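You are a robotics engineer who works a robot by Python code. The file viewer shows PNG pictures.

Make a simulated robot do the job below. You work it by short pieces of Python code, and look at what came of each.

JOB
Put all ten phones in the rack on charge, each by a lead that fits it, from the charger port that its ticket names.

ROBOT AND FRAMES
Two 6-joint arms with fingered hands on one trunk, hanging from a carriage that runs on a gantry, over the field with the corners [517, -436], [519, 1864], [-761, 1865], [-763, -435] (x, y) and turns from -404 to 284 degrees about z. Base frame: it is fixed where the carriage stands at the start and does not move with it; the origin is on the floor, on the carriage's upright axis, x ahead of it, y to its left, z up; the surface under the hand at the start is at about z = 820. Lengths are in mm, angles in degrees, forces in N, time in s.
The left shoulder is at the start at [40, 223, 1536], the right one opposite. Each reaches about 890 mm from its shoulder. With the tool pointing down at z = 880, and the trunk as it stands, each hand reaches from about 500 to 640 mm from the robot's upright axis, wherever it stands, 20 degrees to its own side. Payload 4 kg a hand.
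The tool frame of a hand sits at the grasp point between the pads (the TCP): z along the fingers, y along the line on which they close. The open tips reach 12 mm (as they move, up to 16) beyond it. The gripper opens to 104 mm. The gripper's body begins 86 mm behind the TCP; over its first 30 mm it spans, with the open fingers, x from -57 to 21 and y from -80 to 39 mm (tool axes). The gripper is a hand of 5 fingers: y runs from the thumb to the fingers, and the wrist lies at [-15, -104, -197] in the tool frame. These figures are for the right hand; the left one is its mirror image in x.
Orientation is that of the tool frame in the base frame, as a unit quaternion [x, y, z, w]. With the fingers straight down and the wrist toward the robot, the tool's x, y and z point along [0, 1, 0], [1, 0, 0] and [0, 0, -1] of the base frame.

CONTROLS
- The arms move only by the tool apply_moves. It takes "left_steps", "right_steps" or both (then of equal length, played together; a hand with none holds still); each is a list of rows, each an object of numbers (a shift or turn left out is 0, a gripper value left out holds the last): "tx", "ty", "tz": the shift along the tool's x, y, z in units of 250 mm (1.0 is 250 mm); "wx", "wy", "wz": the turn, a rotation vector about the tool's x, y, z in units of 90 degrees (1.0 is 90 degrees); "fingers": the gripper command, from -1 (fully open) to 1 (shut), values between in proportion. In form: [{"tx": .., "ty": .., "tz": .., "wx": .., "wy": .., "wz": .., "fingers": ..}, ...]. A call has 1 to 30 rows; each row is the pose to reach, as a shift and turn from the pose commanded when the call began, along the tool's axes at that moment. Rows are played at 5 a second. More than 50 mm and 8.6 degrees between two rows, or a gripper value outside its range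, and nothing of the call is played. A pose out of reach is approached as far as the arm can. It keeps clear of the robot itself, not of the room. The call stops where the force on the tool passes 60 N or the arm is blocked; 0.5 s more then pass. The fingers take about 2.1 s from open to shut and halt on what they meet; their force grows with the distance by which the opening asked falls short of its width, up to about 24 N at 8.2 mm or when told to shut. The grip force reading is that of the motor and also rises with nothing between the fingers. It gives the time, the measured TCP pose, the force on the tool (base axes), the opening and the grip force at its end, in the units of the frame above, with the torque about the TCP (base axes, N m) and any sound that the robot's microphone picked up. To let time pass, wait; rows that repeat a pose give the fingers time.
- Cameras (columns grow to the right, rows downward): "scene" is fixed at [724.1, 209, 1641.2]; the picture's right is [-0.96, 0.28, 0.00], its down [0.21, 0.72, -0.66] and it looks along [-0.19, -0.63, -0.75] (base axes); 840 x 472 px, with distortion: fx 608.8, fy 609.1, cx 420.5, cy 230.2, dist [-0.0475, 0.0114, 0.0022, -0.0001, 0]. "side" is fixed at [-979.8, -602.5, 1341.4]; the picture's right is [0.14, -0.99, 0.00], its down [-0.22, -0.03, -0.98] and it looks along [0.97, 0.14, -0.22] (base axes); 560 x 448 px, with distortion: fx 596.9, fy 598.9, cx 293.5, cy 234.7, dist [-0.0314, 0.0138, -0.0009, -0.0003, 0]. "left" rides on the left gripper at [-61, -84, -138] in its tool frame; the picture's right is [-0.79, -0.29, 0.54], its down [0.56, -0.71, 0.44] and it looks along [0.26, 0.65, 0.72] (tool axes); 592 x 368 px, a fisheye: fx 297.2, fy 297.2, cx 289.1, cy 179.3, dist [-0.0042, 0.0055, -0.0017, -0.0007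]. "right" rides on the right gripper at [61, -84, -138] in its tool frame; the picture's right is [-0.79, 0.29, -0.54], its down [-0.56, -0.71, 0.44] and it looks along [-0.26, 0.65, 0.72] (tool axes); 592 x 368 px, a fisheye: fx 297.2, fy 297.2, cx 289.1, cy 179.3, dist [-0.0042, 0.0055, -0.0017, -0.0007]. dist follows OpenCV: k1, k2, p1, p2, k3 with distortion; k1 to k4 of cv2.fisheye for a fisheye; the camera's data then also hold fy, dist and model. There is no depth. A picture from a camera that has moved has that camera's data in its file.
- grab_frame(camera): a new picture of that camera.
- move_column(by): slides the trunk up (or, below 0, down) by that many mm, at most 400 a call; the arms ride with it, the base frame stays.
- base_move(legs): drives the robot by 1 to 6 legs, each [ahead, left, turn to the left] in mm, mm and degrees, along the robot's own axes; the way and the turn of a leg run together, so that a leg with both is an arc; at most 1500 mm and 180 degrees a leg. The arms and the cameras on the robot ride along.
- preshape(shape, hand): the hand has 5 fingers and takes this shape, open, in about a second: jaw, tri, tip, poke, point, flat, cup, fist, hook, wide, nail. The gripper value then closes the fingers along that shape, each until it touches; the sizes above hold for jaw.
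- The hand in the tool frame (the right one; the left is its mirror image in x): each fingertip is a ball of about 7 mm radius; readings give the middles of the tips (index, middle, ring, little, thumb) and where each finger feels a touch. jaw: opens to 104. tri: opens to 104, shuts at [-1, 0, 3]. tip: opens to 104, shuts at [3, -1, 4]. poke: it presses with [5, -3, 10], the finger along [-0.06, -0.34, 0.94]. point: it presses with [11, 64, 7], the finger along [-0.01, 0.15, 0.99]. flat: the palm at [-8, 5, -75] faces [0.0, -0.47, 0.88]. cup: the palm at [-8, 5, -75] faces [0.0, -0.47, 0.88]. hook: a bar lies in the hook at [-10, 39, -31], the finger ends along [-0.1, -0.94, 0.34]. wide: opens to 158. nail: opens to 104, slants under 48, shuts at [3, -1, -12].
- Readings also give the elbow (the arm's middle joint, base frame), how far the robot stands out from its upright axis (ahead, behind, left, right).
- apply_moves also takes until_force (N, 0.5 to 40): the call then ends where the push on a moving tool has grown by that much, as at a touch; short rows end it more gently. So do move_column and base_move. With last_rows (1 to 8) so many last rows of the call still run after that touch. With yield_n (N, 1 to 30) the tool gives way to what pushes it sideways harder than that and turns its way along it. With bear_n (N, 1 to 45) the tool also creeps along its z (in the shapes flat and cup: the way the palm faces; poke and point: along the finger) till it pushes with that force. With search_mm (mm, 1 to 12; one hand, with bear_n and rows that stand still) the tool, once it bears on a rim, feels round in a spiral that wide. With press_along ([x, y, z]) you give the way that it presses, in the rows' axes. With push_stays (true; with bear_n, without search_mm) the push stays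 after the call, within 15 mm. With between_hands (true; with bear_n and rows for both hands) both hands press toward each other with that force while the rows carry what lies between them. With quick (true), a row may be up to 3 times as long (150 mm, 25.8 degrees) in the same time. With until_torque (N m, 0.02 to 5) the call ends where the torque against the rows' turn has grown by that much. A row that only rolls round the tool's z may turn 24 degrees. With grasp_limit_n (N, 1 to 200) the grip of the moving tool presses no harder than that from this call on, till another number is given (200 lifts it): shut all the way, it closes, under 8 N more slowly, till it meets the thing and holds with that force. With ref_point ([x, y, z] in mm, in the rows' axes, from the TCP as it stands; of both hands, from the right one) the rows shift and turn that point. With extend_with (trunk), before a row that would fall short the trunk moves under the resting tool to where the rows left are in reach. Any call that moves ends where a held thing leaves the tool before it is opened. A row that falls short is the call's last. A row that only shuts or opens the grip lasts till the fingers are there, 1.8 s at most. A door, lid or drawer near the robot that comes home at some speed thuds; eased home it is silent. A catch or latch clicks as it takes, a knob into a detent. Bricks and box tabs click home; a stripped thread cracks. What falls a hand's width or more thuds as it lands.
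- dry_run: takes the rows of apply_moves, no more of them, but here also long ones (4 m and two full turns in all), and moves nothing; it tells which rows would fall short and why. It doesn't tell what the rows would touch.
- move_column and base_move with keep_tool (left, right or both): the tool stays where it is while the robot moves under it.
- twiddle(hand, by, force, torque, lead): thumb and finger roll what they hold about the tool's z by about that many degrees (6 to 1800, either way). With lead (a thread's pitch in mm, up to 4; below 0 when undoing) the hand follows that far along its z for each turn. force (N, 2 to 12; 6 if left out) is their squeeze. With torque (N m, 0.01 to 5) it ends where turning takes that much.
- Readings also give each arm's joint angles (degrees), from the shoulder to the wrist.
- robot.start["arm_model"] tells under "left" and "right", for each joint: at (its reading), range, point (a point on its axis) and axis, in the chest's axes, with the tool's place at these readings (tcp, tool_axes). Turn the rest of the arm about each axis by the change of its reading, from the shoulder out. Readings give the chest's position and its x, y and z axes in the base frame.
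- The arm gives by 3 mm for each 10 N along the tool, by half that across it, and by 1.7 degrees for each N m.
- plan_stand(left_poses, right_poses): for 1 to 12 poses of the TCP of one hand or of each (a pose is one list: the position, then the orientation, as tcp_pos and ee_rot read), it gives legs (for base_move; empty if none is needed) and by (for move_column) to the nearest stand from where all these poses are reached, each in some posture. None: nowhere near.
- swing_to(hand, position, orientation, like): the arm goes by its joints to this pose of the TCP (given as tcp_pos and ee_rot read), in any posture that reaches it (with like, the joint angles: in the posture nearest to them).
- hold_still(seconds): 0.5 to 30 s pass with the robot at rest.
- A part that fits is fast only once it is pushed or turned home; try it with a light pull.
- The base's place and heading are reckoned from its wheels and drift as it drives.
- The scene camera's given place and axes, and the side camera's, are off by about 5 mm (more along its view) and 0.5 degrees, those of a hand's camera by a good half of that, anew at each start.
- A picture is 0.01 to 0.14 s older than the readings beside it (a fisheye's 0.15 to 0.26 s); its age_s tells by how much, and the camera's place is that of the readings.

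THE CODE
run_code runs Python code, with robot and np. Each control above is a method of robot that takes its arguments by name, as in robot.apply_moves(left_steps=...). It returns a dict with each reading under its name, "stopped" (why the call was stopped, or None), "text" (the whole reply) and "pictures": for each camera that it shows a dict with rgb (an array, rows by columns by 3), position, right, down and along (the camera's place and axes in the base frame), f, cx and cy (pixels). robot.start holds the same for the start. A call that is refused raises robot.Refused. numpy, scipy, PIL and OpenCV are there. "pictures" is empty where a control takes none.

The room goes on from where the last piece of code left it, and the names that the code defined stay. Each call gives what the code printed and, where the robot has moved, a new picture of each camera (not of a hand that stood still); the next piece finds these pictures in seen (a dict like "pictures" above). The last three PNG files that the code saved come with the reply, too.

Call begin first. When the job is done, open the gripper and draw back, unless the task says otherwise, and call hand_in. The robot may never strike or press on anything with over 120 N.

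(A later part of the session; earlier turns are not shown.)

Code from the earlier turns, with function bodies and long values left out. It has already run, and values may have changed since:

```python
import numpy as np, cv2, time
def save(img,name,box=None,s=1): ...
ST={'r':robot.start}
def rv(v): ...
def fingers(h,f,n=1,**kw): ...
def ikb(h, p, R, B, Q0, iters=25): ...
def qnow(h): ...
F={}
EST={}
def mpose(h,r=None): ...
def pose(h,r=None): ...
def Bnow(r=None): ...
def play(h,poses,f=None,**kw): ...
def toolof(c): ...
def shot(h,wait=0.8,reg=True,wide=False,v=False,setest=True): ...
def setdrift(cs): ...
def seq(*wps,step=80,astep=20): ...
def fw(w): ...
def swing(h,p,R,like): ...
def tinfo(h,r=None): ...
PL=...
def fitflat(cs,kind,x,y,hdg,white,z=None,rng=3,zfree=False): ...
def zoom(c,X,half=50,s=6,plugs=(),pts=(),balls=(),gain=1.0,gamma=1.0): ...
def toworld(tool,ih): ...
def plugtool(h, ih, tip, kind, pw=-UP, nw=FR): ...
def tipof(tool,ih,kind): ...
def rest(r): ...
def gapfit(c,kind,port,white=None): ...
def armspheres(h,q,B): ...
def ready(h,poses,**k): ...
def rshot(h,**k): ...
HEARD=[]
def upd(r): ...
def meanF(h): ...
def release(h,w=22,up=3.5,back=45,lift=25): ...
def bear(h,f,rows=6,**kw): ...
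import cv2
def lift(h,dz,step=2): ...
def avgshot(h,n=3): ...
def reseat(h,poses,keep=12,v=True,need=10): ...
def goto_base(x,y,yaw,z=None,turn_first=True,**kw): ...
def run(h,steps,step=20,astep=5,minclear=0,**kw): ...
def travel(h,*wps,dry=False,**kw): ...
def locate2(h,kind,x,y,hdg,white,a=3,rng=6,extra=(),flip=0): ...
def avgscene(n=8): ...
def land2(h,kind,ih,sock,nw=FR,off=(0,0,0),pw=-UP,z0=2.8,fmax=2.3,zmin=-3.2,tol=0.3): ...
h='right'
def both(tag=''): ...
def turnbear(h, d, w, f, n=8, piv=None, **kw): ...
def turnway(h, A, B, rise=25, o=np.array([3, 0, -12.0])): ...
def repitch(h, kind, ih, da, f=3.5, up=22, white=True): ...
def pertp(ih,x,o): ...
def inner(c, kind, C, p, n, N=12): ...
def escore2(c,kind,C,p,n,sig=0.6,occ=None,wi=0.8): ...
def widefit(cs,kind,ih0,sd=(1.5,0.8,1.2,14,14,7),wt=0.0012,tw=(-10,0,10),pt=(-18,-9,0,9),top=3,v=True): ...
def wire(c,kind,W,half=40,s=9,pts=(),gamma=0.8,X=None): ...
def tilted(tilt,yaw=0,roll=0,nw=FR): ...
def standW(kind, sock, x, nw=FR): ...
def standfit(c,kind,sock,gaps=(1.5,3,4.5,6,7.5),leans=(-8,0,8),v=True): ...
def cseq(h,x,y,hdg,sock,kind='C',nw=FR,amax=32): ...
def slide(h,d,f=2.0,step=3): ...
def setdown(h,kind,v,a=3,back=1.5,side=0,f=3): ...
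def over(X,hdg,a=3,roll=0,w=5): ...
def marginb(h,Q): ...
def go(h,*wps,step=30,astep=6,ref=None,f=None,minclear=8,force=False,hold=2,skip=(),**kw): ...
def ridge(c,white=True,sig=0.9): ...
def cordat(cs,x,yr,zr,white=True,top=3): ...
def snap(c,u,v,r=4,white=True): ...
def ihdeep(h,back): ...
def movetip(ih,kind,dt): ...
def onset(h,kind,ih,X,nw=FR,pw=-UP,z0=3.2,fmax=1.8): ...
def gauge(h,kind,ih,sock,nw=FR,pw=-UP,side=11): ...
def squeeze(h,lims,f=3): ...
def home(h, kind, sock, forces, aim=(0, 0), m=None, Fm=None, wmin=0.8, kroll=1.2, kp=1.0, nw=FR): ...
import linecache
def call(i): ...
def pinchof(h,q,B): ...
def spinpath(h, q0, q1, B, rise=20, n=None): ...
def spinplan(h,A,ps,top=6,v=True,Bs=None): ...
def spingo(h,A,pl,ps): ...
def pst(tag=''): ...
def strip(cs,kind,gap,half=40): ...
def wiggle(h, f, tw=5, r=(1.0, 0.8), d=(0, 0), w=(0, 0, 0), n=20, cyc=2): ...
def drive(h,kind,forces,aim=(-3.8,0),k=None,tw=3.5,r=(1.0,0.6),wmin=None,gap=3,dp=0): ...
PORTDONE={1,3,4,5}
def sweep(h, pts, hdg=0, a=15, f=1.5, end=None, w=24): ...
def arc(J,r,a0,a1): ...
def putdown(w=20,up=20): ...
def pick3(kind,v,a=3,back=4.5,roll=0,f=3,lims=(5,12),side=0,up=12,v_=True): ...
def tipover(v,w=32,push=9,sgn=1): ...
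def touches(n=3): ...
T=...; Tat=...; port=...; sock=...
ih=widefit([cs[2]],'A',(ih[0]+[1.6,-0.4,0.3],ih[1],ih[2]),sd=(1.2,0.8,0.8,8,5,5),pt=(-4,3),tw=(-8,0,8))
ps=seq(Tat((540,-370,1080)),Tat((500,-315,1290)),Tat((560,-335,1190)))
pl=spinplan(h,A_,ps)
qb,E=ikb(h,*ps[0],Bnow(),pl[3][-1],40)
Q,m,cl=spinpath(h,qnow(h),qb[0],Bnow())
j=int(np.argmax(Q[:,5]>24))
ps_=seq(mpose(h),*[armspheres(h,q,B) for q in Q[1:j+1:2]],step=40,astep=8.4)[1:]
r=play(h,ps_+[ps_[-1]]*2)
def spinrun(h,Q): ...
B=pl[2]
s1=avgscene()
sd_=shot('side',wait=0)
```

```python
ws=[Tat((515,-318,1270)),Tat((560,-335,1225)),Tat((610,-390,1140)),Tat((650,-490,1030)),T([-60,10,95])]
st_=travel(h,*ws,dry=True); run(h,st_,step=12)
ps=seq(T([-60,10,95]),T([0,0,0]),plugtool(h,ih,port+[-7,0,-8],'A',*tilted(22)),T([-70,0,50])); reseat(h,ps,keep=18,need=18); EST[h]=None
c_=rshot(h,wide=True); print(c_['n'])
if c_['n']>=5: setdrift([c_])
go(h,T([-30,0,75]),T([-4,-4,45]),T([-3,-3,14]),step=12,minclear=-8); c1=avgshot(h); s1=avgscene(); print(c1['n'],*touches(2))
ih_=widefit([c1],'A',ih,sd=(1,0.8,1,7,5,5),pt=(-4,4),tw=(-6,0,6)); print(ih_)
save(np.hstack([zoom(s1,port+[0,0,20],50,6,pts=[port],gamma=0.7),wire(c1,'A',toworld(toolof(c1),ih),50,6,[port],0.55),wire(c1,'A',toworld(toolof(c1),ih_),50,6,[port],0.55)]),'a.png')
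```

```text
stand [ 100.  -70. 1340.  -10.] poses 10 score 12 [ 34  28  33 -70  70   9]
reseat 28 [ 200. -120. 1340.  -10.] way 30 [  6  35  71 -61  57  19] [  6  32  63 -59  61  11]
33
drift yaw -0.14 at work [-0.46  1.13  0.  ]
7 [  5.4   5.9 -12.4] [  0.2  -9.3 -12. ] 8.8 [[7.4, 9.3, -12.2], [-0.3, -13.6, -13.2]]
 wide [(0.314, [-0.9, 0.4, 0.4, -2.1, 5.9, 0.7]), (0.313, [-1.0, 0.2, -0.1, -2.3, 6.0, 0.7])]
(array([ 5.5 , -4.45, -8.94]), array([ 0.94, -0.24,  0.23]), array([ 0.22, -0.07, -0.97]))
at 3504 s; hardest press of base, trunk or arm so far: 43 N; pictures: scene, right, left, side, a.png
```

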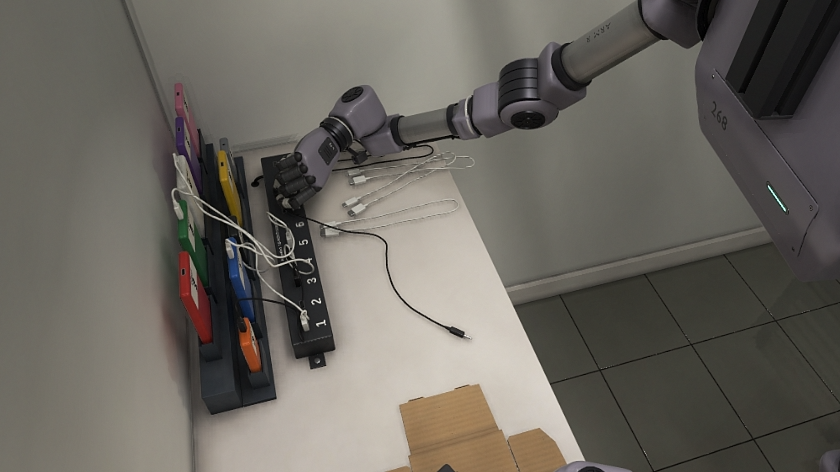

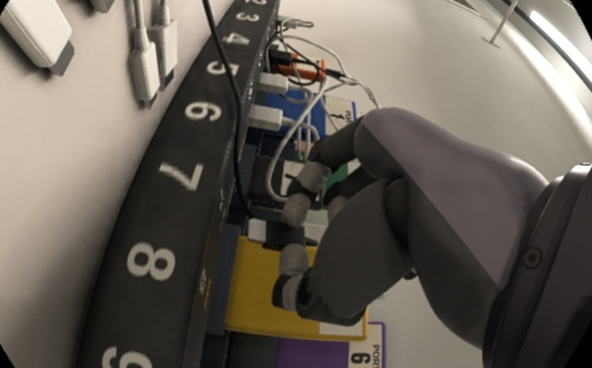

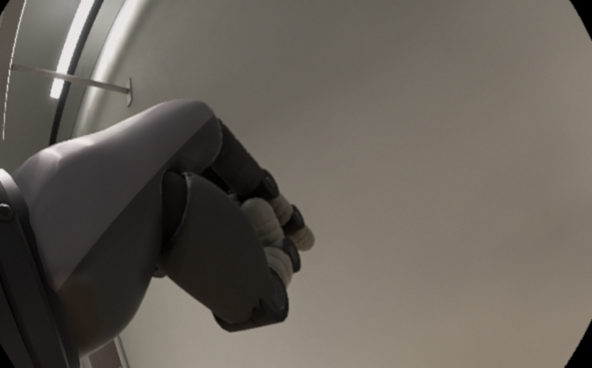

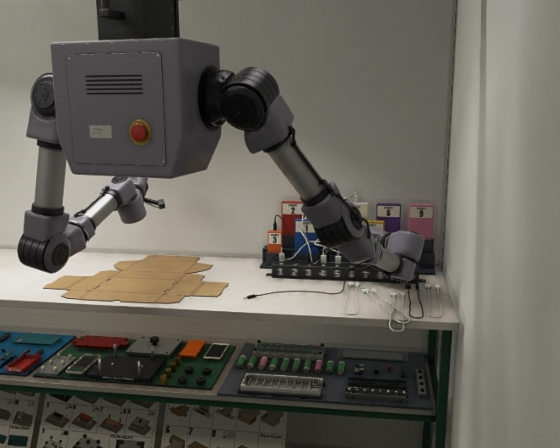

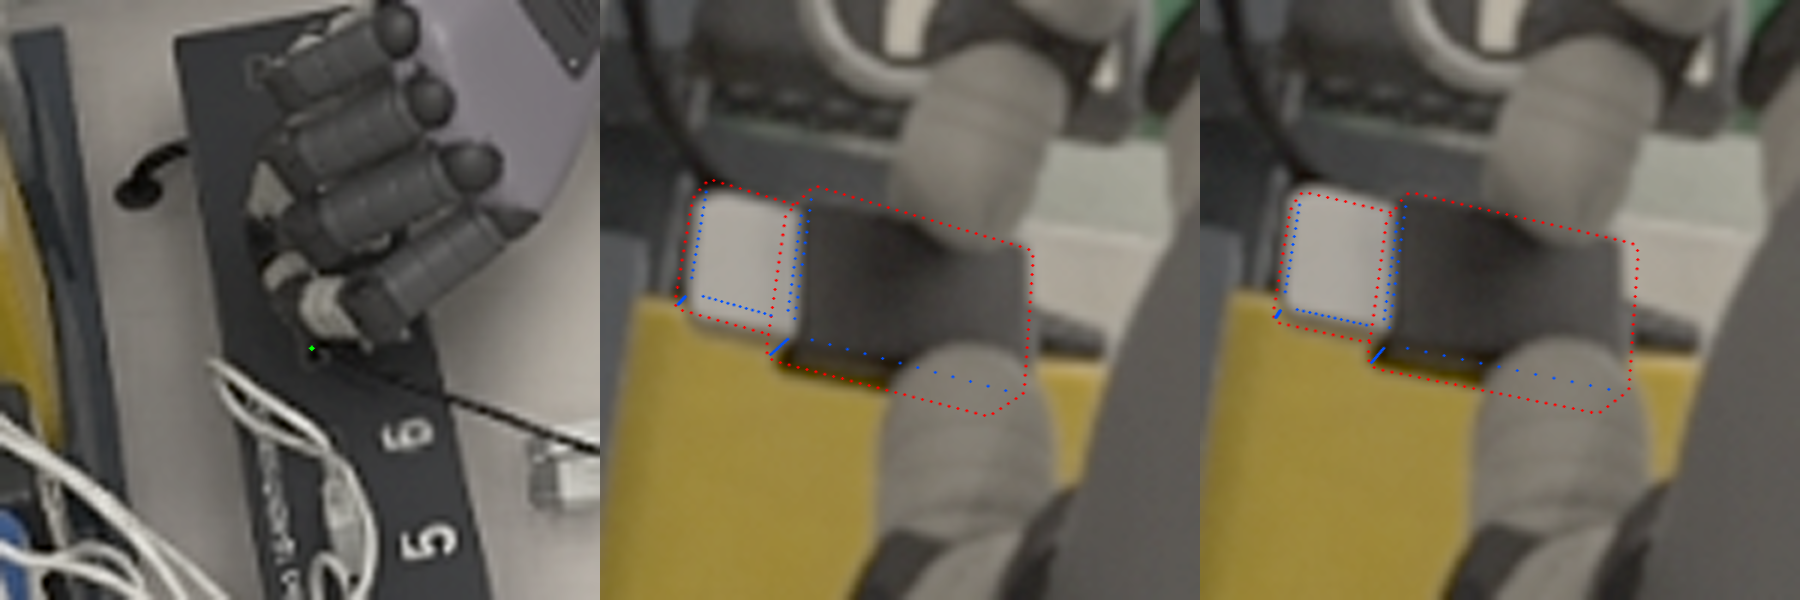

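```python
ih=(ih_[0]+[0.3,0,-0.3],ih_[1],ih_[2]); pw,nw=tilted(8)
go(h,T([-12,-14,12]),step=4,minclear=-9); c_=rshot(h); go(h,T([-12,-14,2.5]),step=3,minclear=-9,until_force=2.5); c_=rshot(h); print(tipof(toolof(c_),ih,'A')-port)
go(h,T([-10,-8,2.0]),T([2,4,2.0]),T([0,0,3]),step=3,minclear=-9,until_force=2.5); c0_=rshot(h); print(meanF(h),c0_['n'])
c_,e,d,tot=land2(h,'A',ih,port,nw,off=(0.3,0,0),pw=pw,zmin=-4,tol=0.4); k=pst('landed')
c2=avgshot(h); s2=avgscene()
save(np.hstack([zoom(s2,port+[0,0,20],50,6,pts=[port],gamma=0.6),wire(c0_,'A',toworld(toolof(c0_),ih),50,6,[port],0.5),wire(c2,'A',toworld(toolof(c2),ih),50,6,[port],0.5)]),'a.png')
```

```text
[-12.54 -14.     3.99]
[-0.25  0.03  0.06] 6
 land [0.3 0. ] 2 [([1.0, -0.3, -0.2], [-0.0, -0.1, 0.3]), ([1.2, -0.3, -0.9], [-0.0, 0.0, 1.1]), ([1.4, -0.2, -1.6], [0.1, 0.5, 1.8]), ([0.9, 0.0, -1.9], [0.6, 0.7, 3.0])] d -1.6
landed pinch [ 1.7  1.5 23. ] F [0.2 0.6 2.8] yaw 0.7 roll -7.8 pitch 21 w 8.4 n 5
at 3522 s; hardest press of base, trunk or arm so far: 43 N; pictures: scene, right, left, side, a.png
```

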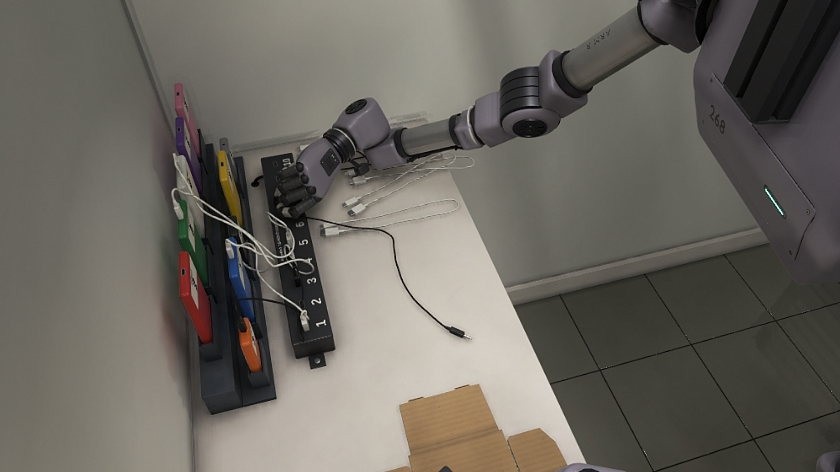

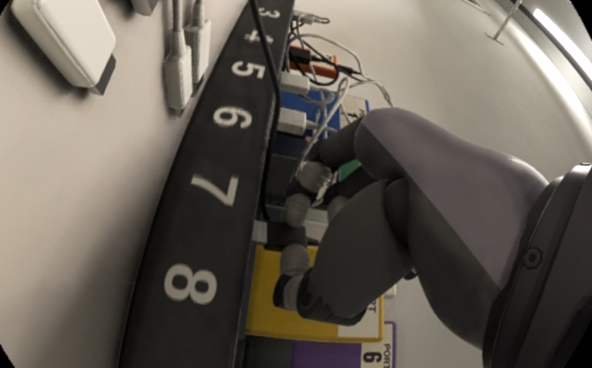

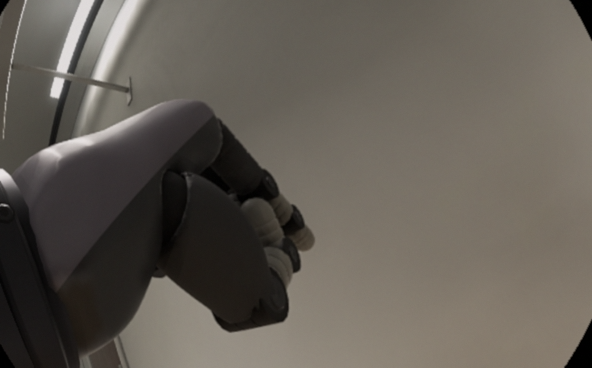

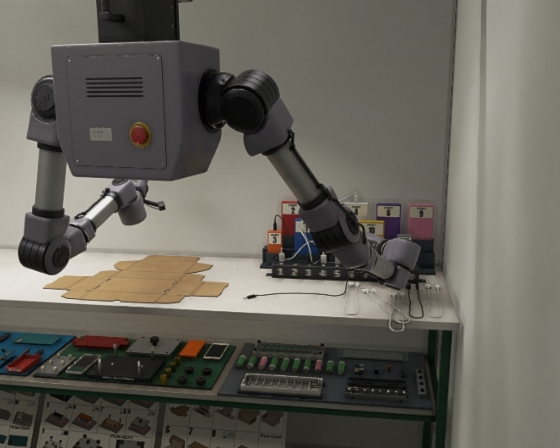

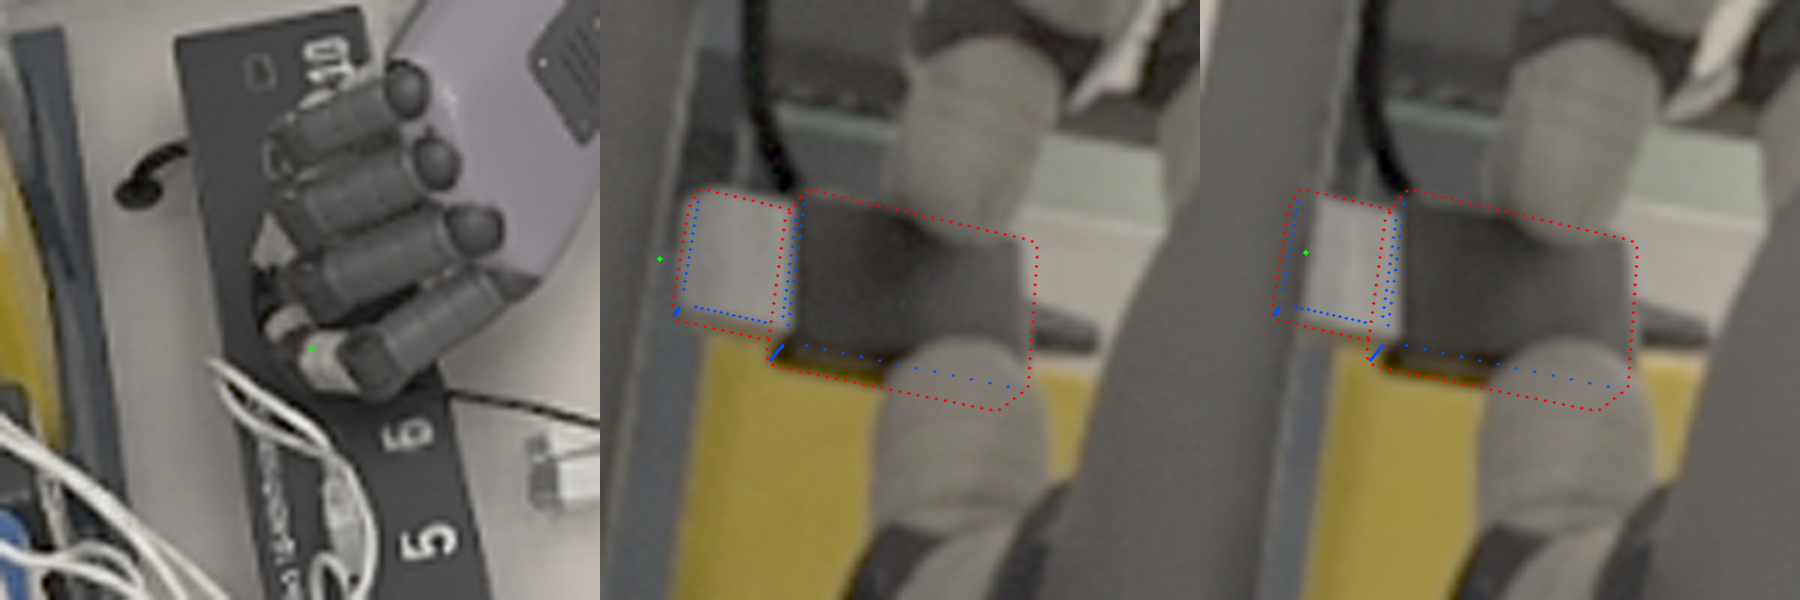

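```python
cs=[]; n0=len(HEARD)
turnbear(h,(-4.2,-1),(3,0,0),4); cs.append(pst('up')); k=cs[-1]
wiggle(h,7,tw=3.5,r=(1.2,0.8),d=(-3.3-k['m'][0]-0.5,-k['m'][1]*0.7),w=(2,0,0)); cs.append(pst('wig')); print(ST['r'][h+'_touch'])
strip(cs,'A',6)
```

```text
up pinch [-0.6  0.9 23.3] F [ 1.8 -0.3  3.1] yaw 0.7 roll -3.4 pitch 21 w 8.5 n 7
wig pinch [-3.3  0.1 20.7] F [1.7 1.3 7.5] yaw -2.2 roll -0.9 pitch 21 w 8.6 n 7
[[4.4, 5.8, -9.9], None, None, None, [0.8, -8.4, -11.3]]
at 3531 s; hardest press of base, trunk or arm so far: 43 N; pictures: scene, right, side, a.png
```

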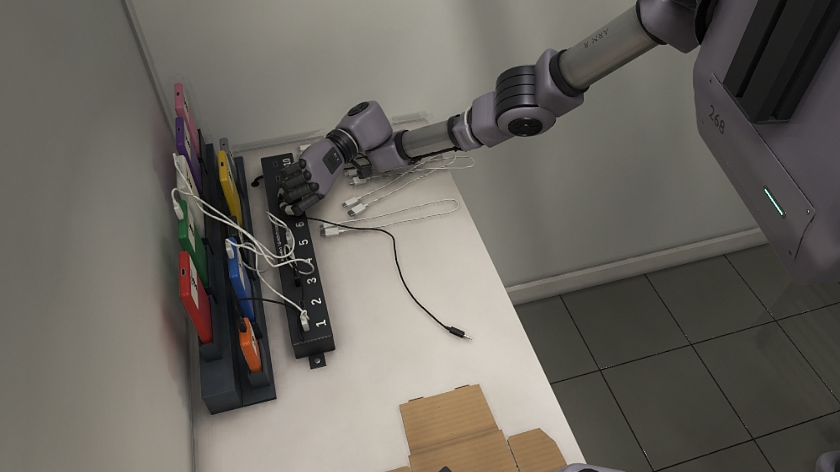

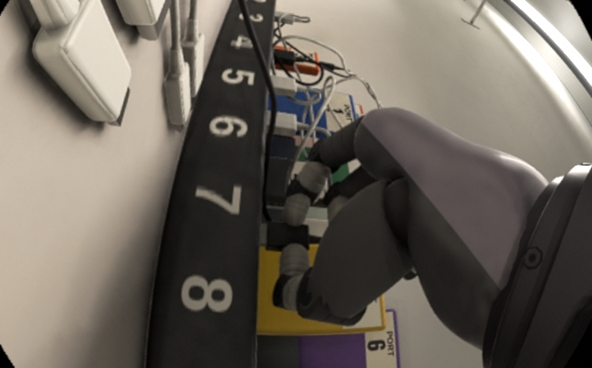

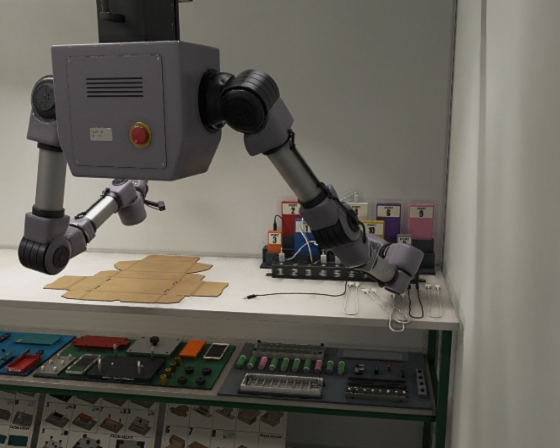

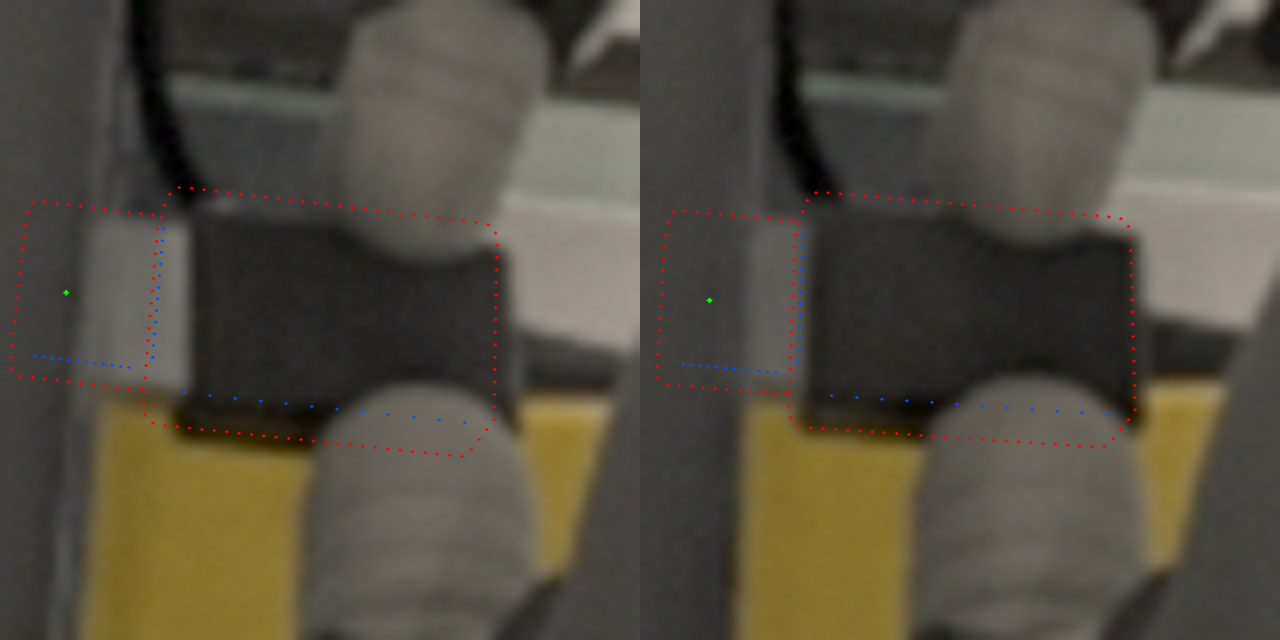

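```python
k=cs[-1]; cs=[]; n0=len(HEARD)
wiggle(h,9.5,tw=3.5,r=(1.2,0.8),d=(-4.2-k['m'][0]-0.5,0),w=(1,0,-1)); cs.append(pst('9.5')); print(ST['r'][h+'_touch'])
squeeze(h,(15,17),6); cs.append(pst('sq')); print(ST['r'][h+'_touch']); strip(cs,'A',5)
```

```text
9.5 pinch [-4.  -0.6 17.9] F [ 1.1  0.6 11. ] yaw -1.6 roll -3.3 pitch 21 w 8.8 n 8
[[6.0, 6.7, -9.9], None, None, None, [1.3, -10.9, -10.8]]
sq pinch [-5.   0.1 17.4] F [ 3.2 -0.6  5.5] yaw 0.7 roll 0.2 pitch 21 w 8.2 n 8
[[5.1, 5.0, -8.6], None, None, None, [1.5, -10.5, -10.4]]
at 3540 s; hardest press of base, trunk or arm so far: 43 N; pictures: scene, right, side, a.png
```

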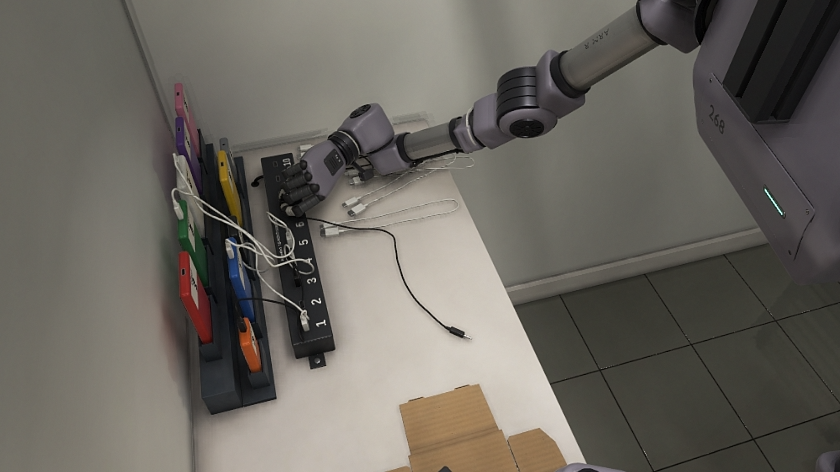

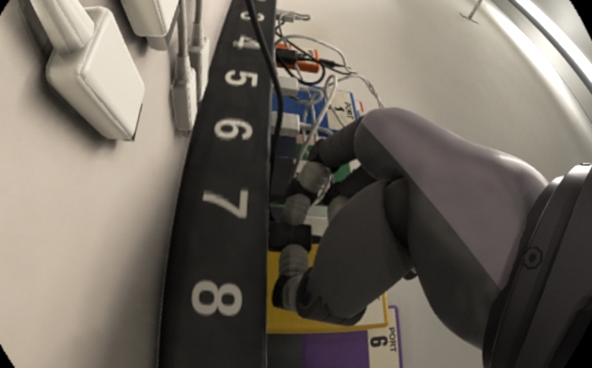

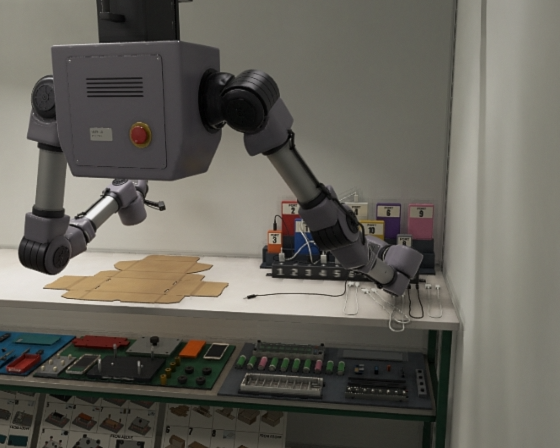

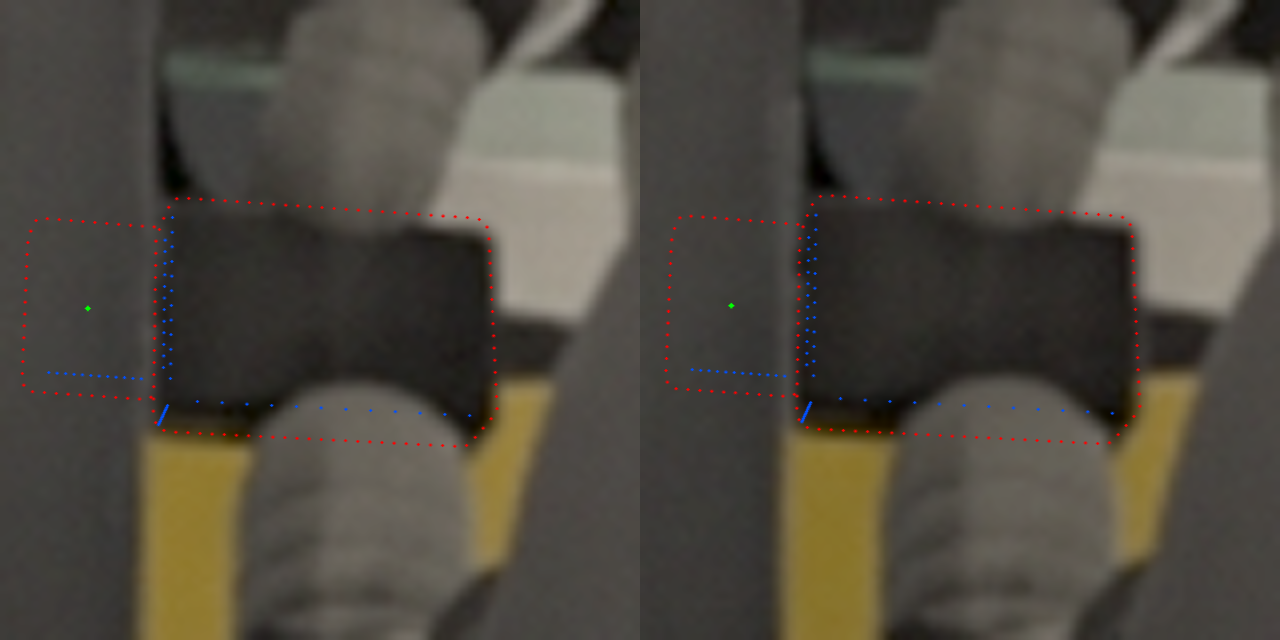

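```python
def regrip(kind,z,x=-1.5,w=None,lim=18,dp=0):
    # the plug stands in its socket: open, move the pinch to (x,0,z) over the socket, shut
    turnbear(h,(1.0,0),(0,0,0),1.2,n=6); W=PL[kind]['W']; upd(robot.apply_moves(**{h+'_steps':[{'fingers':fw(w or W+5)}]*4})); EST[h]=None
    for i in range(2):
        c=rshot(h); m=np.mean(c['tips'],0); p,R=pose(h); Q=rv([0,dp*(i==0),0]); X=sock+[x,0,z]; go(h,(X+Q@(p-m),Q@R),step=3,astep=3,minclear=-14)
    for l_ in (6,lim): upd(robot.apply_moves(**{h+'_steps':[{'fingers':1.0}]*5},grasp_limit_n=l_)); EST[h]=None
    k=pst('regrip'); print(ST['r'].get(h+'_touch')); return k
k=regrip('A',22.5,x=-1.5,dp=2)
ok=drive(h,'A',(9,12,15),aim=tuple(k['m'][:2]+np.clip(0.3*k['Fm'][:2],-1,1)),k=k,gap=1.5)
```

```text
regrip pinch [-2.4  0.3 22. ] F [0. 1. 0.] yaw 4.7 roll 1.0 pitch 23 w 10.2 n 8
[[5.5, 8.1, -11.8], None, None, None, [1.7, -7.9, -13.8]]
9 pinch [-1.7  0.2 18.5] F [0.1 2.8 8.3] yaw 2.0 roll -0.3 pitch 23 w 9.5 n 8
>> heard: snap t 3558.6
12 pinch [-1.8  0.1 14.3] F [ 0.3  1.6 12.1] yaw 3.3 roll -4.1 pitch 23 w 9.2 n 8
at 3559 s; hardest press of base, trunk or arm so far: 43 N; pictures: scene, right, side, a.png
```

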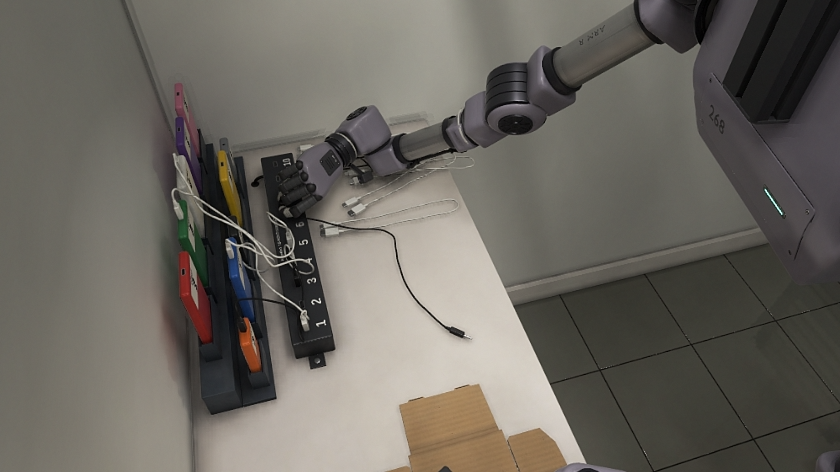

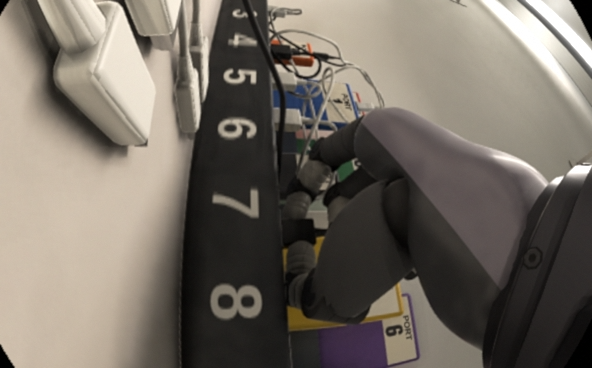

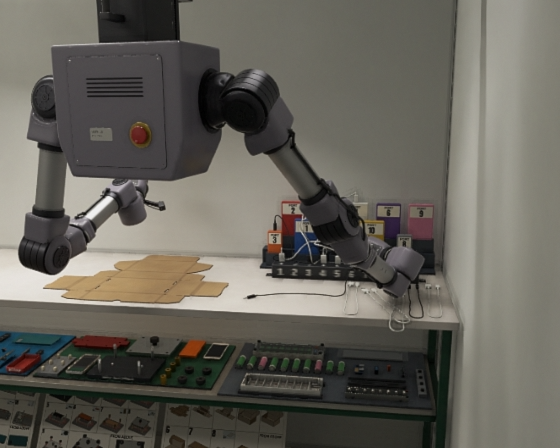

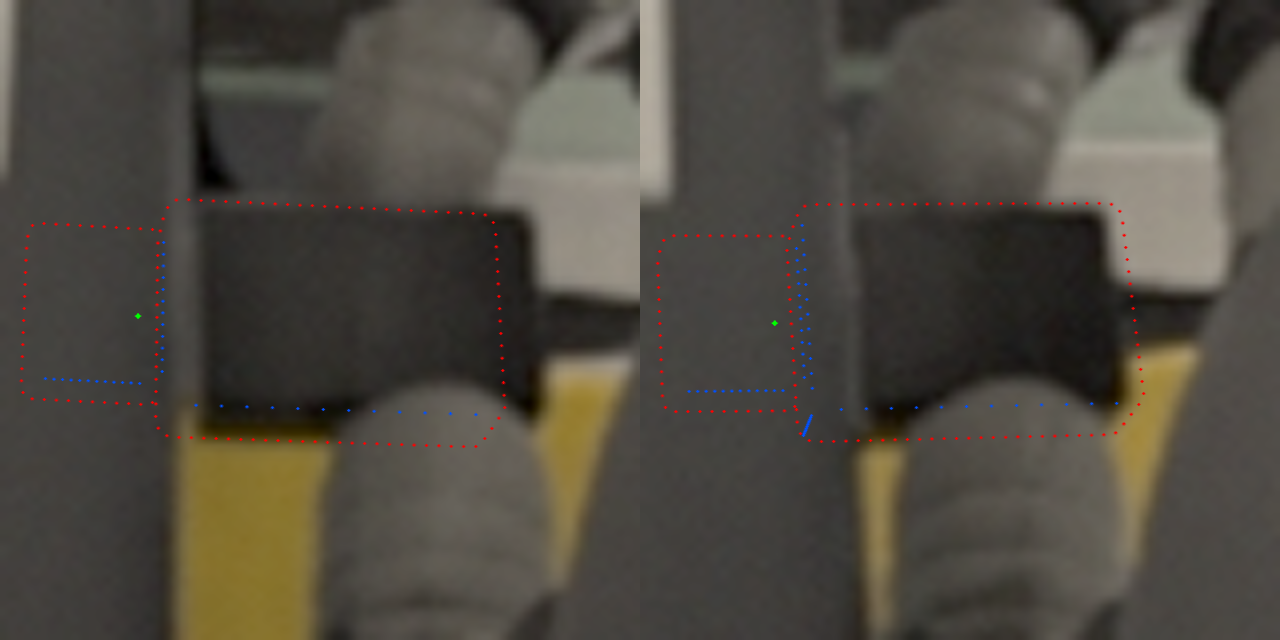

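```python
PORTDONE.add(7); turnbear(h,(1.5,0),(0,3,0),1.5,n=6); release(h,w=20,up=1.0,back=60,lift=40)
c_=avgshot(h); s1=avgscene(); print('gap',gapfit(c_,'A',port)); vO,s_=fitflat([s1],'O',512,-283,140,False,rng=12); print(vO,s_)
sock=F['s_black']['X']; a_,b_=cseq(h,vO[0],vO[1],vO[2],sock,kind='O'); fingers(h,fw(18),2)
c_=ready(h,seq(*a_,*b_)); v,c_=locate2(h,'O',*vO,False,rng=6)
save(np.hstack([wire(c_,'O',c_['W'][1:],55,6),zoom(c_,c_['W'][1],55,6,gamma=0.7),cv2.resize(s1['rgb'][170:320,190:340],(660,660),interpolation=cv2.INTER_CUBIC)]),'a.png'); print(PL['O'])
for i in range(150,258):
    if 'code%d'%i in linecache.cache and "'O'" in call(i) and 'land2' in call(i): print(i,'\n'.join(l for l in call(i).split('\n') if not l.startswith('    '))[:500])
```

```text
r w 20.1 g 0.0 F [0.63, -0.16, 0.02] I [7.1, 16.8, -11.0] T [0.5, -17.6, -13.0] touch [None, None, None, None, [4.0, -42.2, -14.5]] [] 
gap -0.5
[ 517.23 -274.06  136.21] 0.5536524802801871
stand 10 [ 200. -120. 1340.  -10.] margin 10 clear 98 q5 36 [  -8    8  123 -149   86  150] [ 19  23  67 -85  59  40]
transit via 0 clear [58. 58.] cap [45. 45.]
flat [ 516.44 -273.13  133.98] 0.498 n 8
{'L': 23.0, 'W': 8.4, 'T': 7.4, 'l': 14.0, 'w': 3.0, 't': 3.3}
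at 3576 s; hardest press of base, trunk or arm so far: 43 N; pictures: scene, right, side, a.png
```

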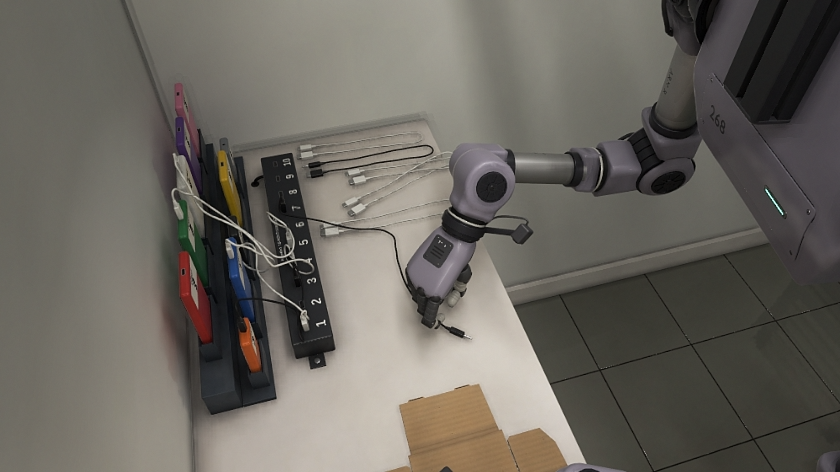

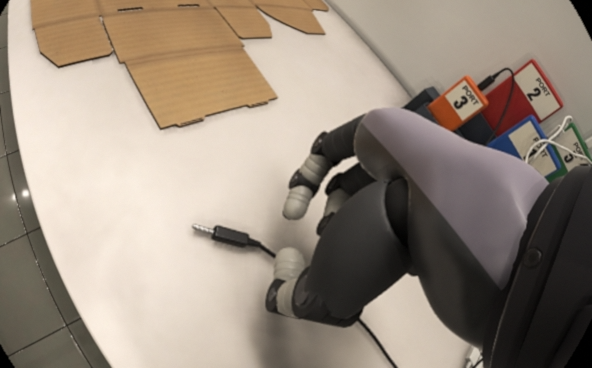

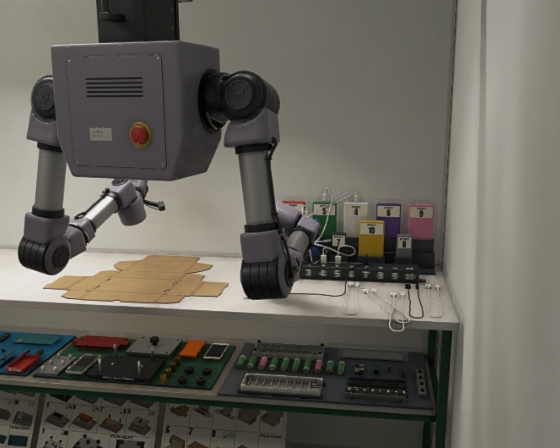

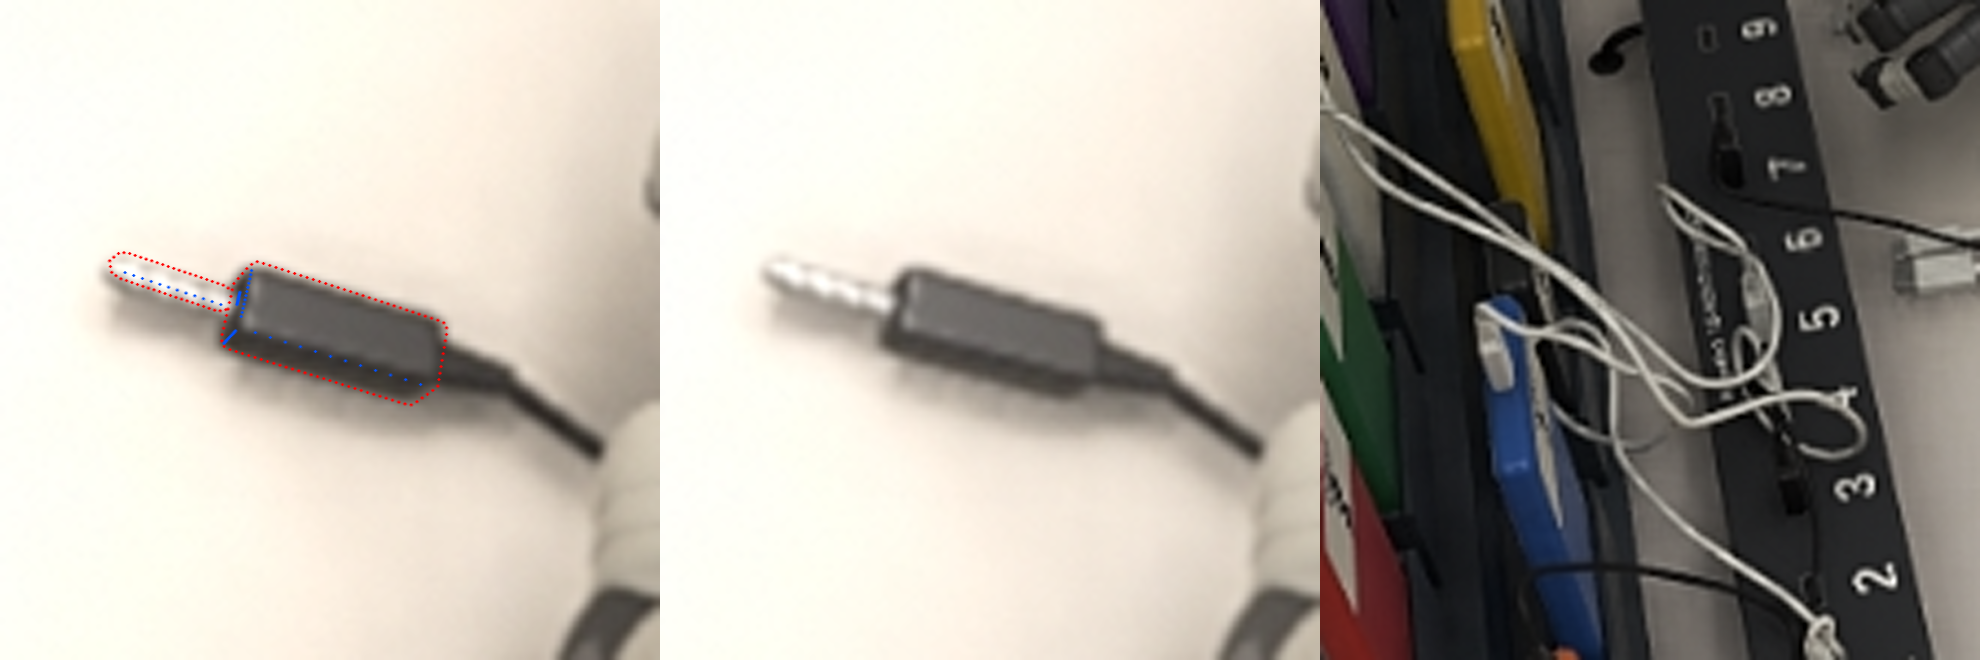

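```python
ih,cs=pick3('O',v,a=3,back=4,roll=-1,f=6,lims=(5,12))
if ih is not None:
    ih=widefit([cs[2]],'O',ih,sd=(1.5,1,1.2,6,6,5),pt=(-4,4),tw=(0,)); print(ih); im0=wire(cs[2],'O',toworld(toolof(cs[2]),ih),45,7,gamma=0.6)
    pw,nw=tilted(0); T=lambda d,kind='O':plugtool(h,ih,sock+np.array(d,float),kind,pw,nw)
    p_,R_=pose(h); ws=[(p_+[40,-30,60],R_),(p_+[90,-90,150],R_),T([-160,-10,70]),T([-70,-10,45])]
    st_=travel(h,*ws,T([0,0,10]),T([0,0,-14]),dry=True); B,tf,_=st_[0]
    travel(h,*ws,minclear=-5); c1=rshot(h,wide=True)
    if c1['n']>=5: setdrift([c1])
    c2=avgshot(h); s1=avgscene(); print(c2['n'],*touches(2)); ih=widefit([c2],'O',ih,sd=(1,1,1,6,5,5),pt=(-4,4),tw=(0,)); print(ih)
    save(np.hstack([im0,wire(c2,'O',toworld(toolof(c2),ih),45,7,gamma=0.6),cv2.resize(s1['rgb'][160:310,190:340],(630,630),interpolation=cv2.INTER_CUBIC)]),'a.png')
```

```text
NOTHING HELD
at 3587 s; hardest press of base, trunk or arm so far: 43 N; pictures: scene, right, side
```

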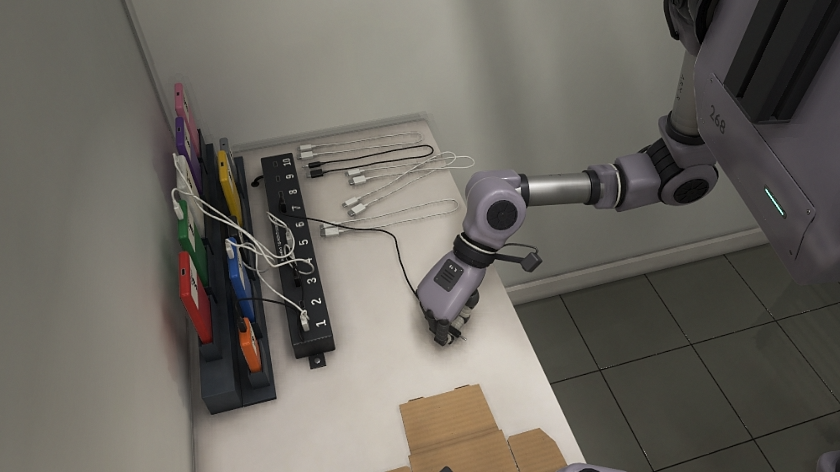

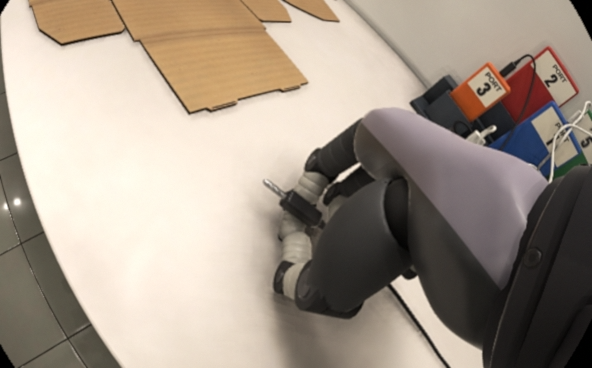

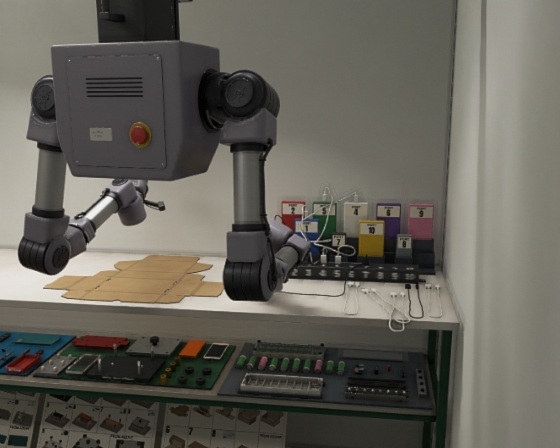

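```python
bear(h,1.5,6)
for w_ in (8,16,26,36): upd(robot.apply_moves(**{h+'_steps':[{'fingers':fw(w_)}]*4}))
EST[h]=None; c0_=rshot(h); lift(h,6,2); c1=rshot(h); tinfo(h)
save(np.hstack([zoom(k,np.mean(k['tips'],0),70,5,gamma=0.7) for k in (c0_,c1)]),'a.png')
```

```text
r w 36.8 g 0.0 F [-0.11, 0.09, 0.09] I [8.3, 24.3, -12.2] T [0.9, -25.9, -13.0] touch None []
at 3597 s; hardest press of base, trunk or arm so far: 43 N; pictures: scene, right, side, a.png
```

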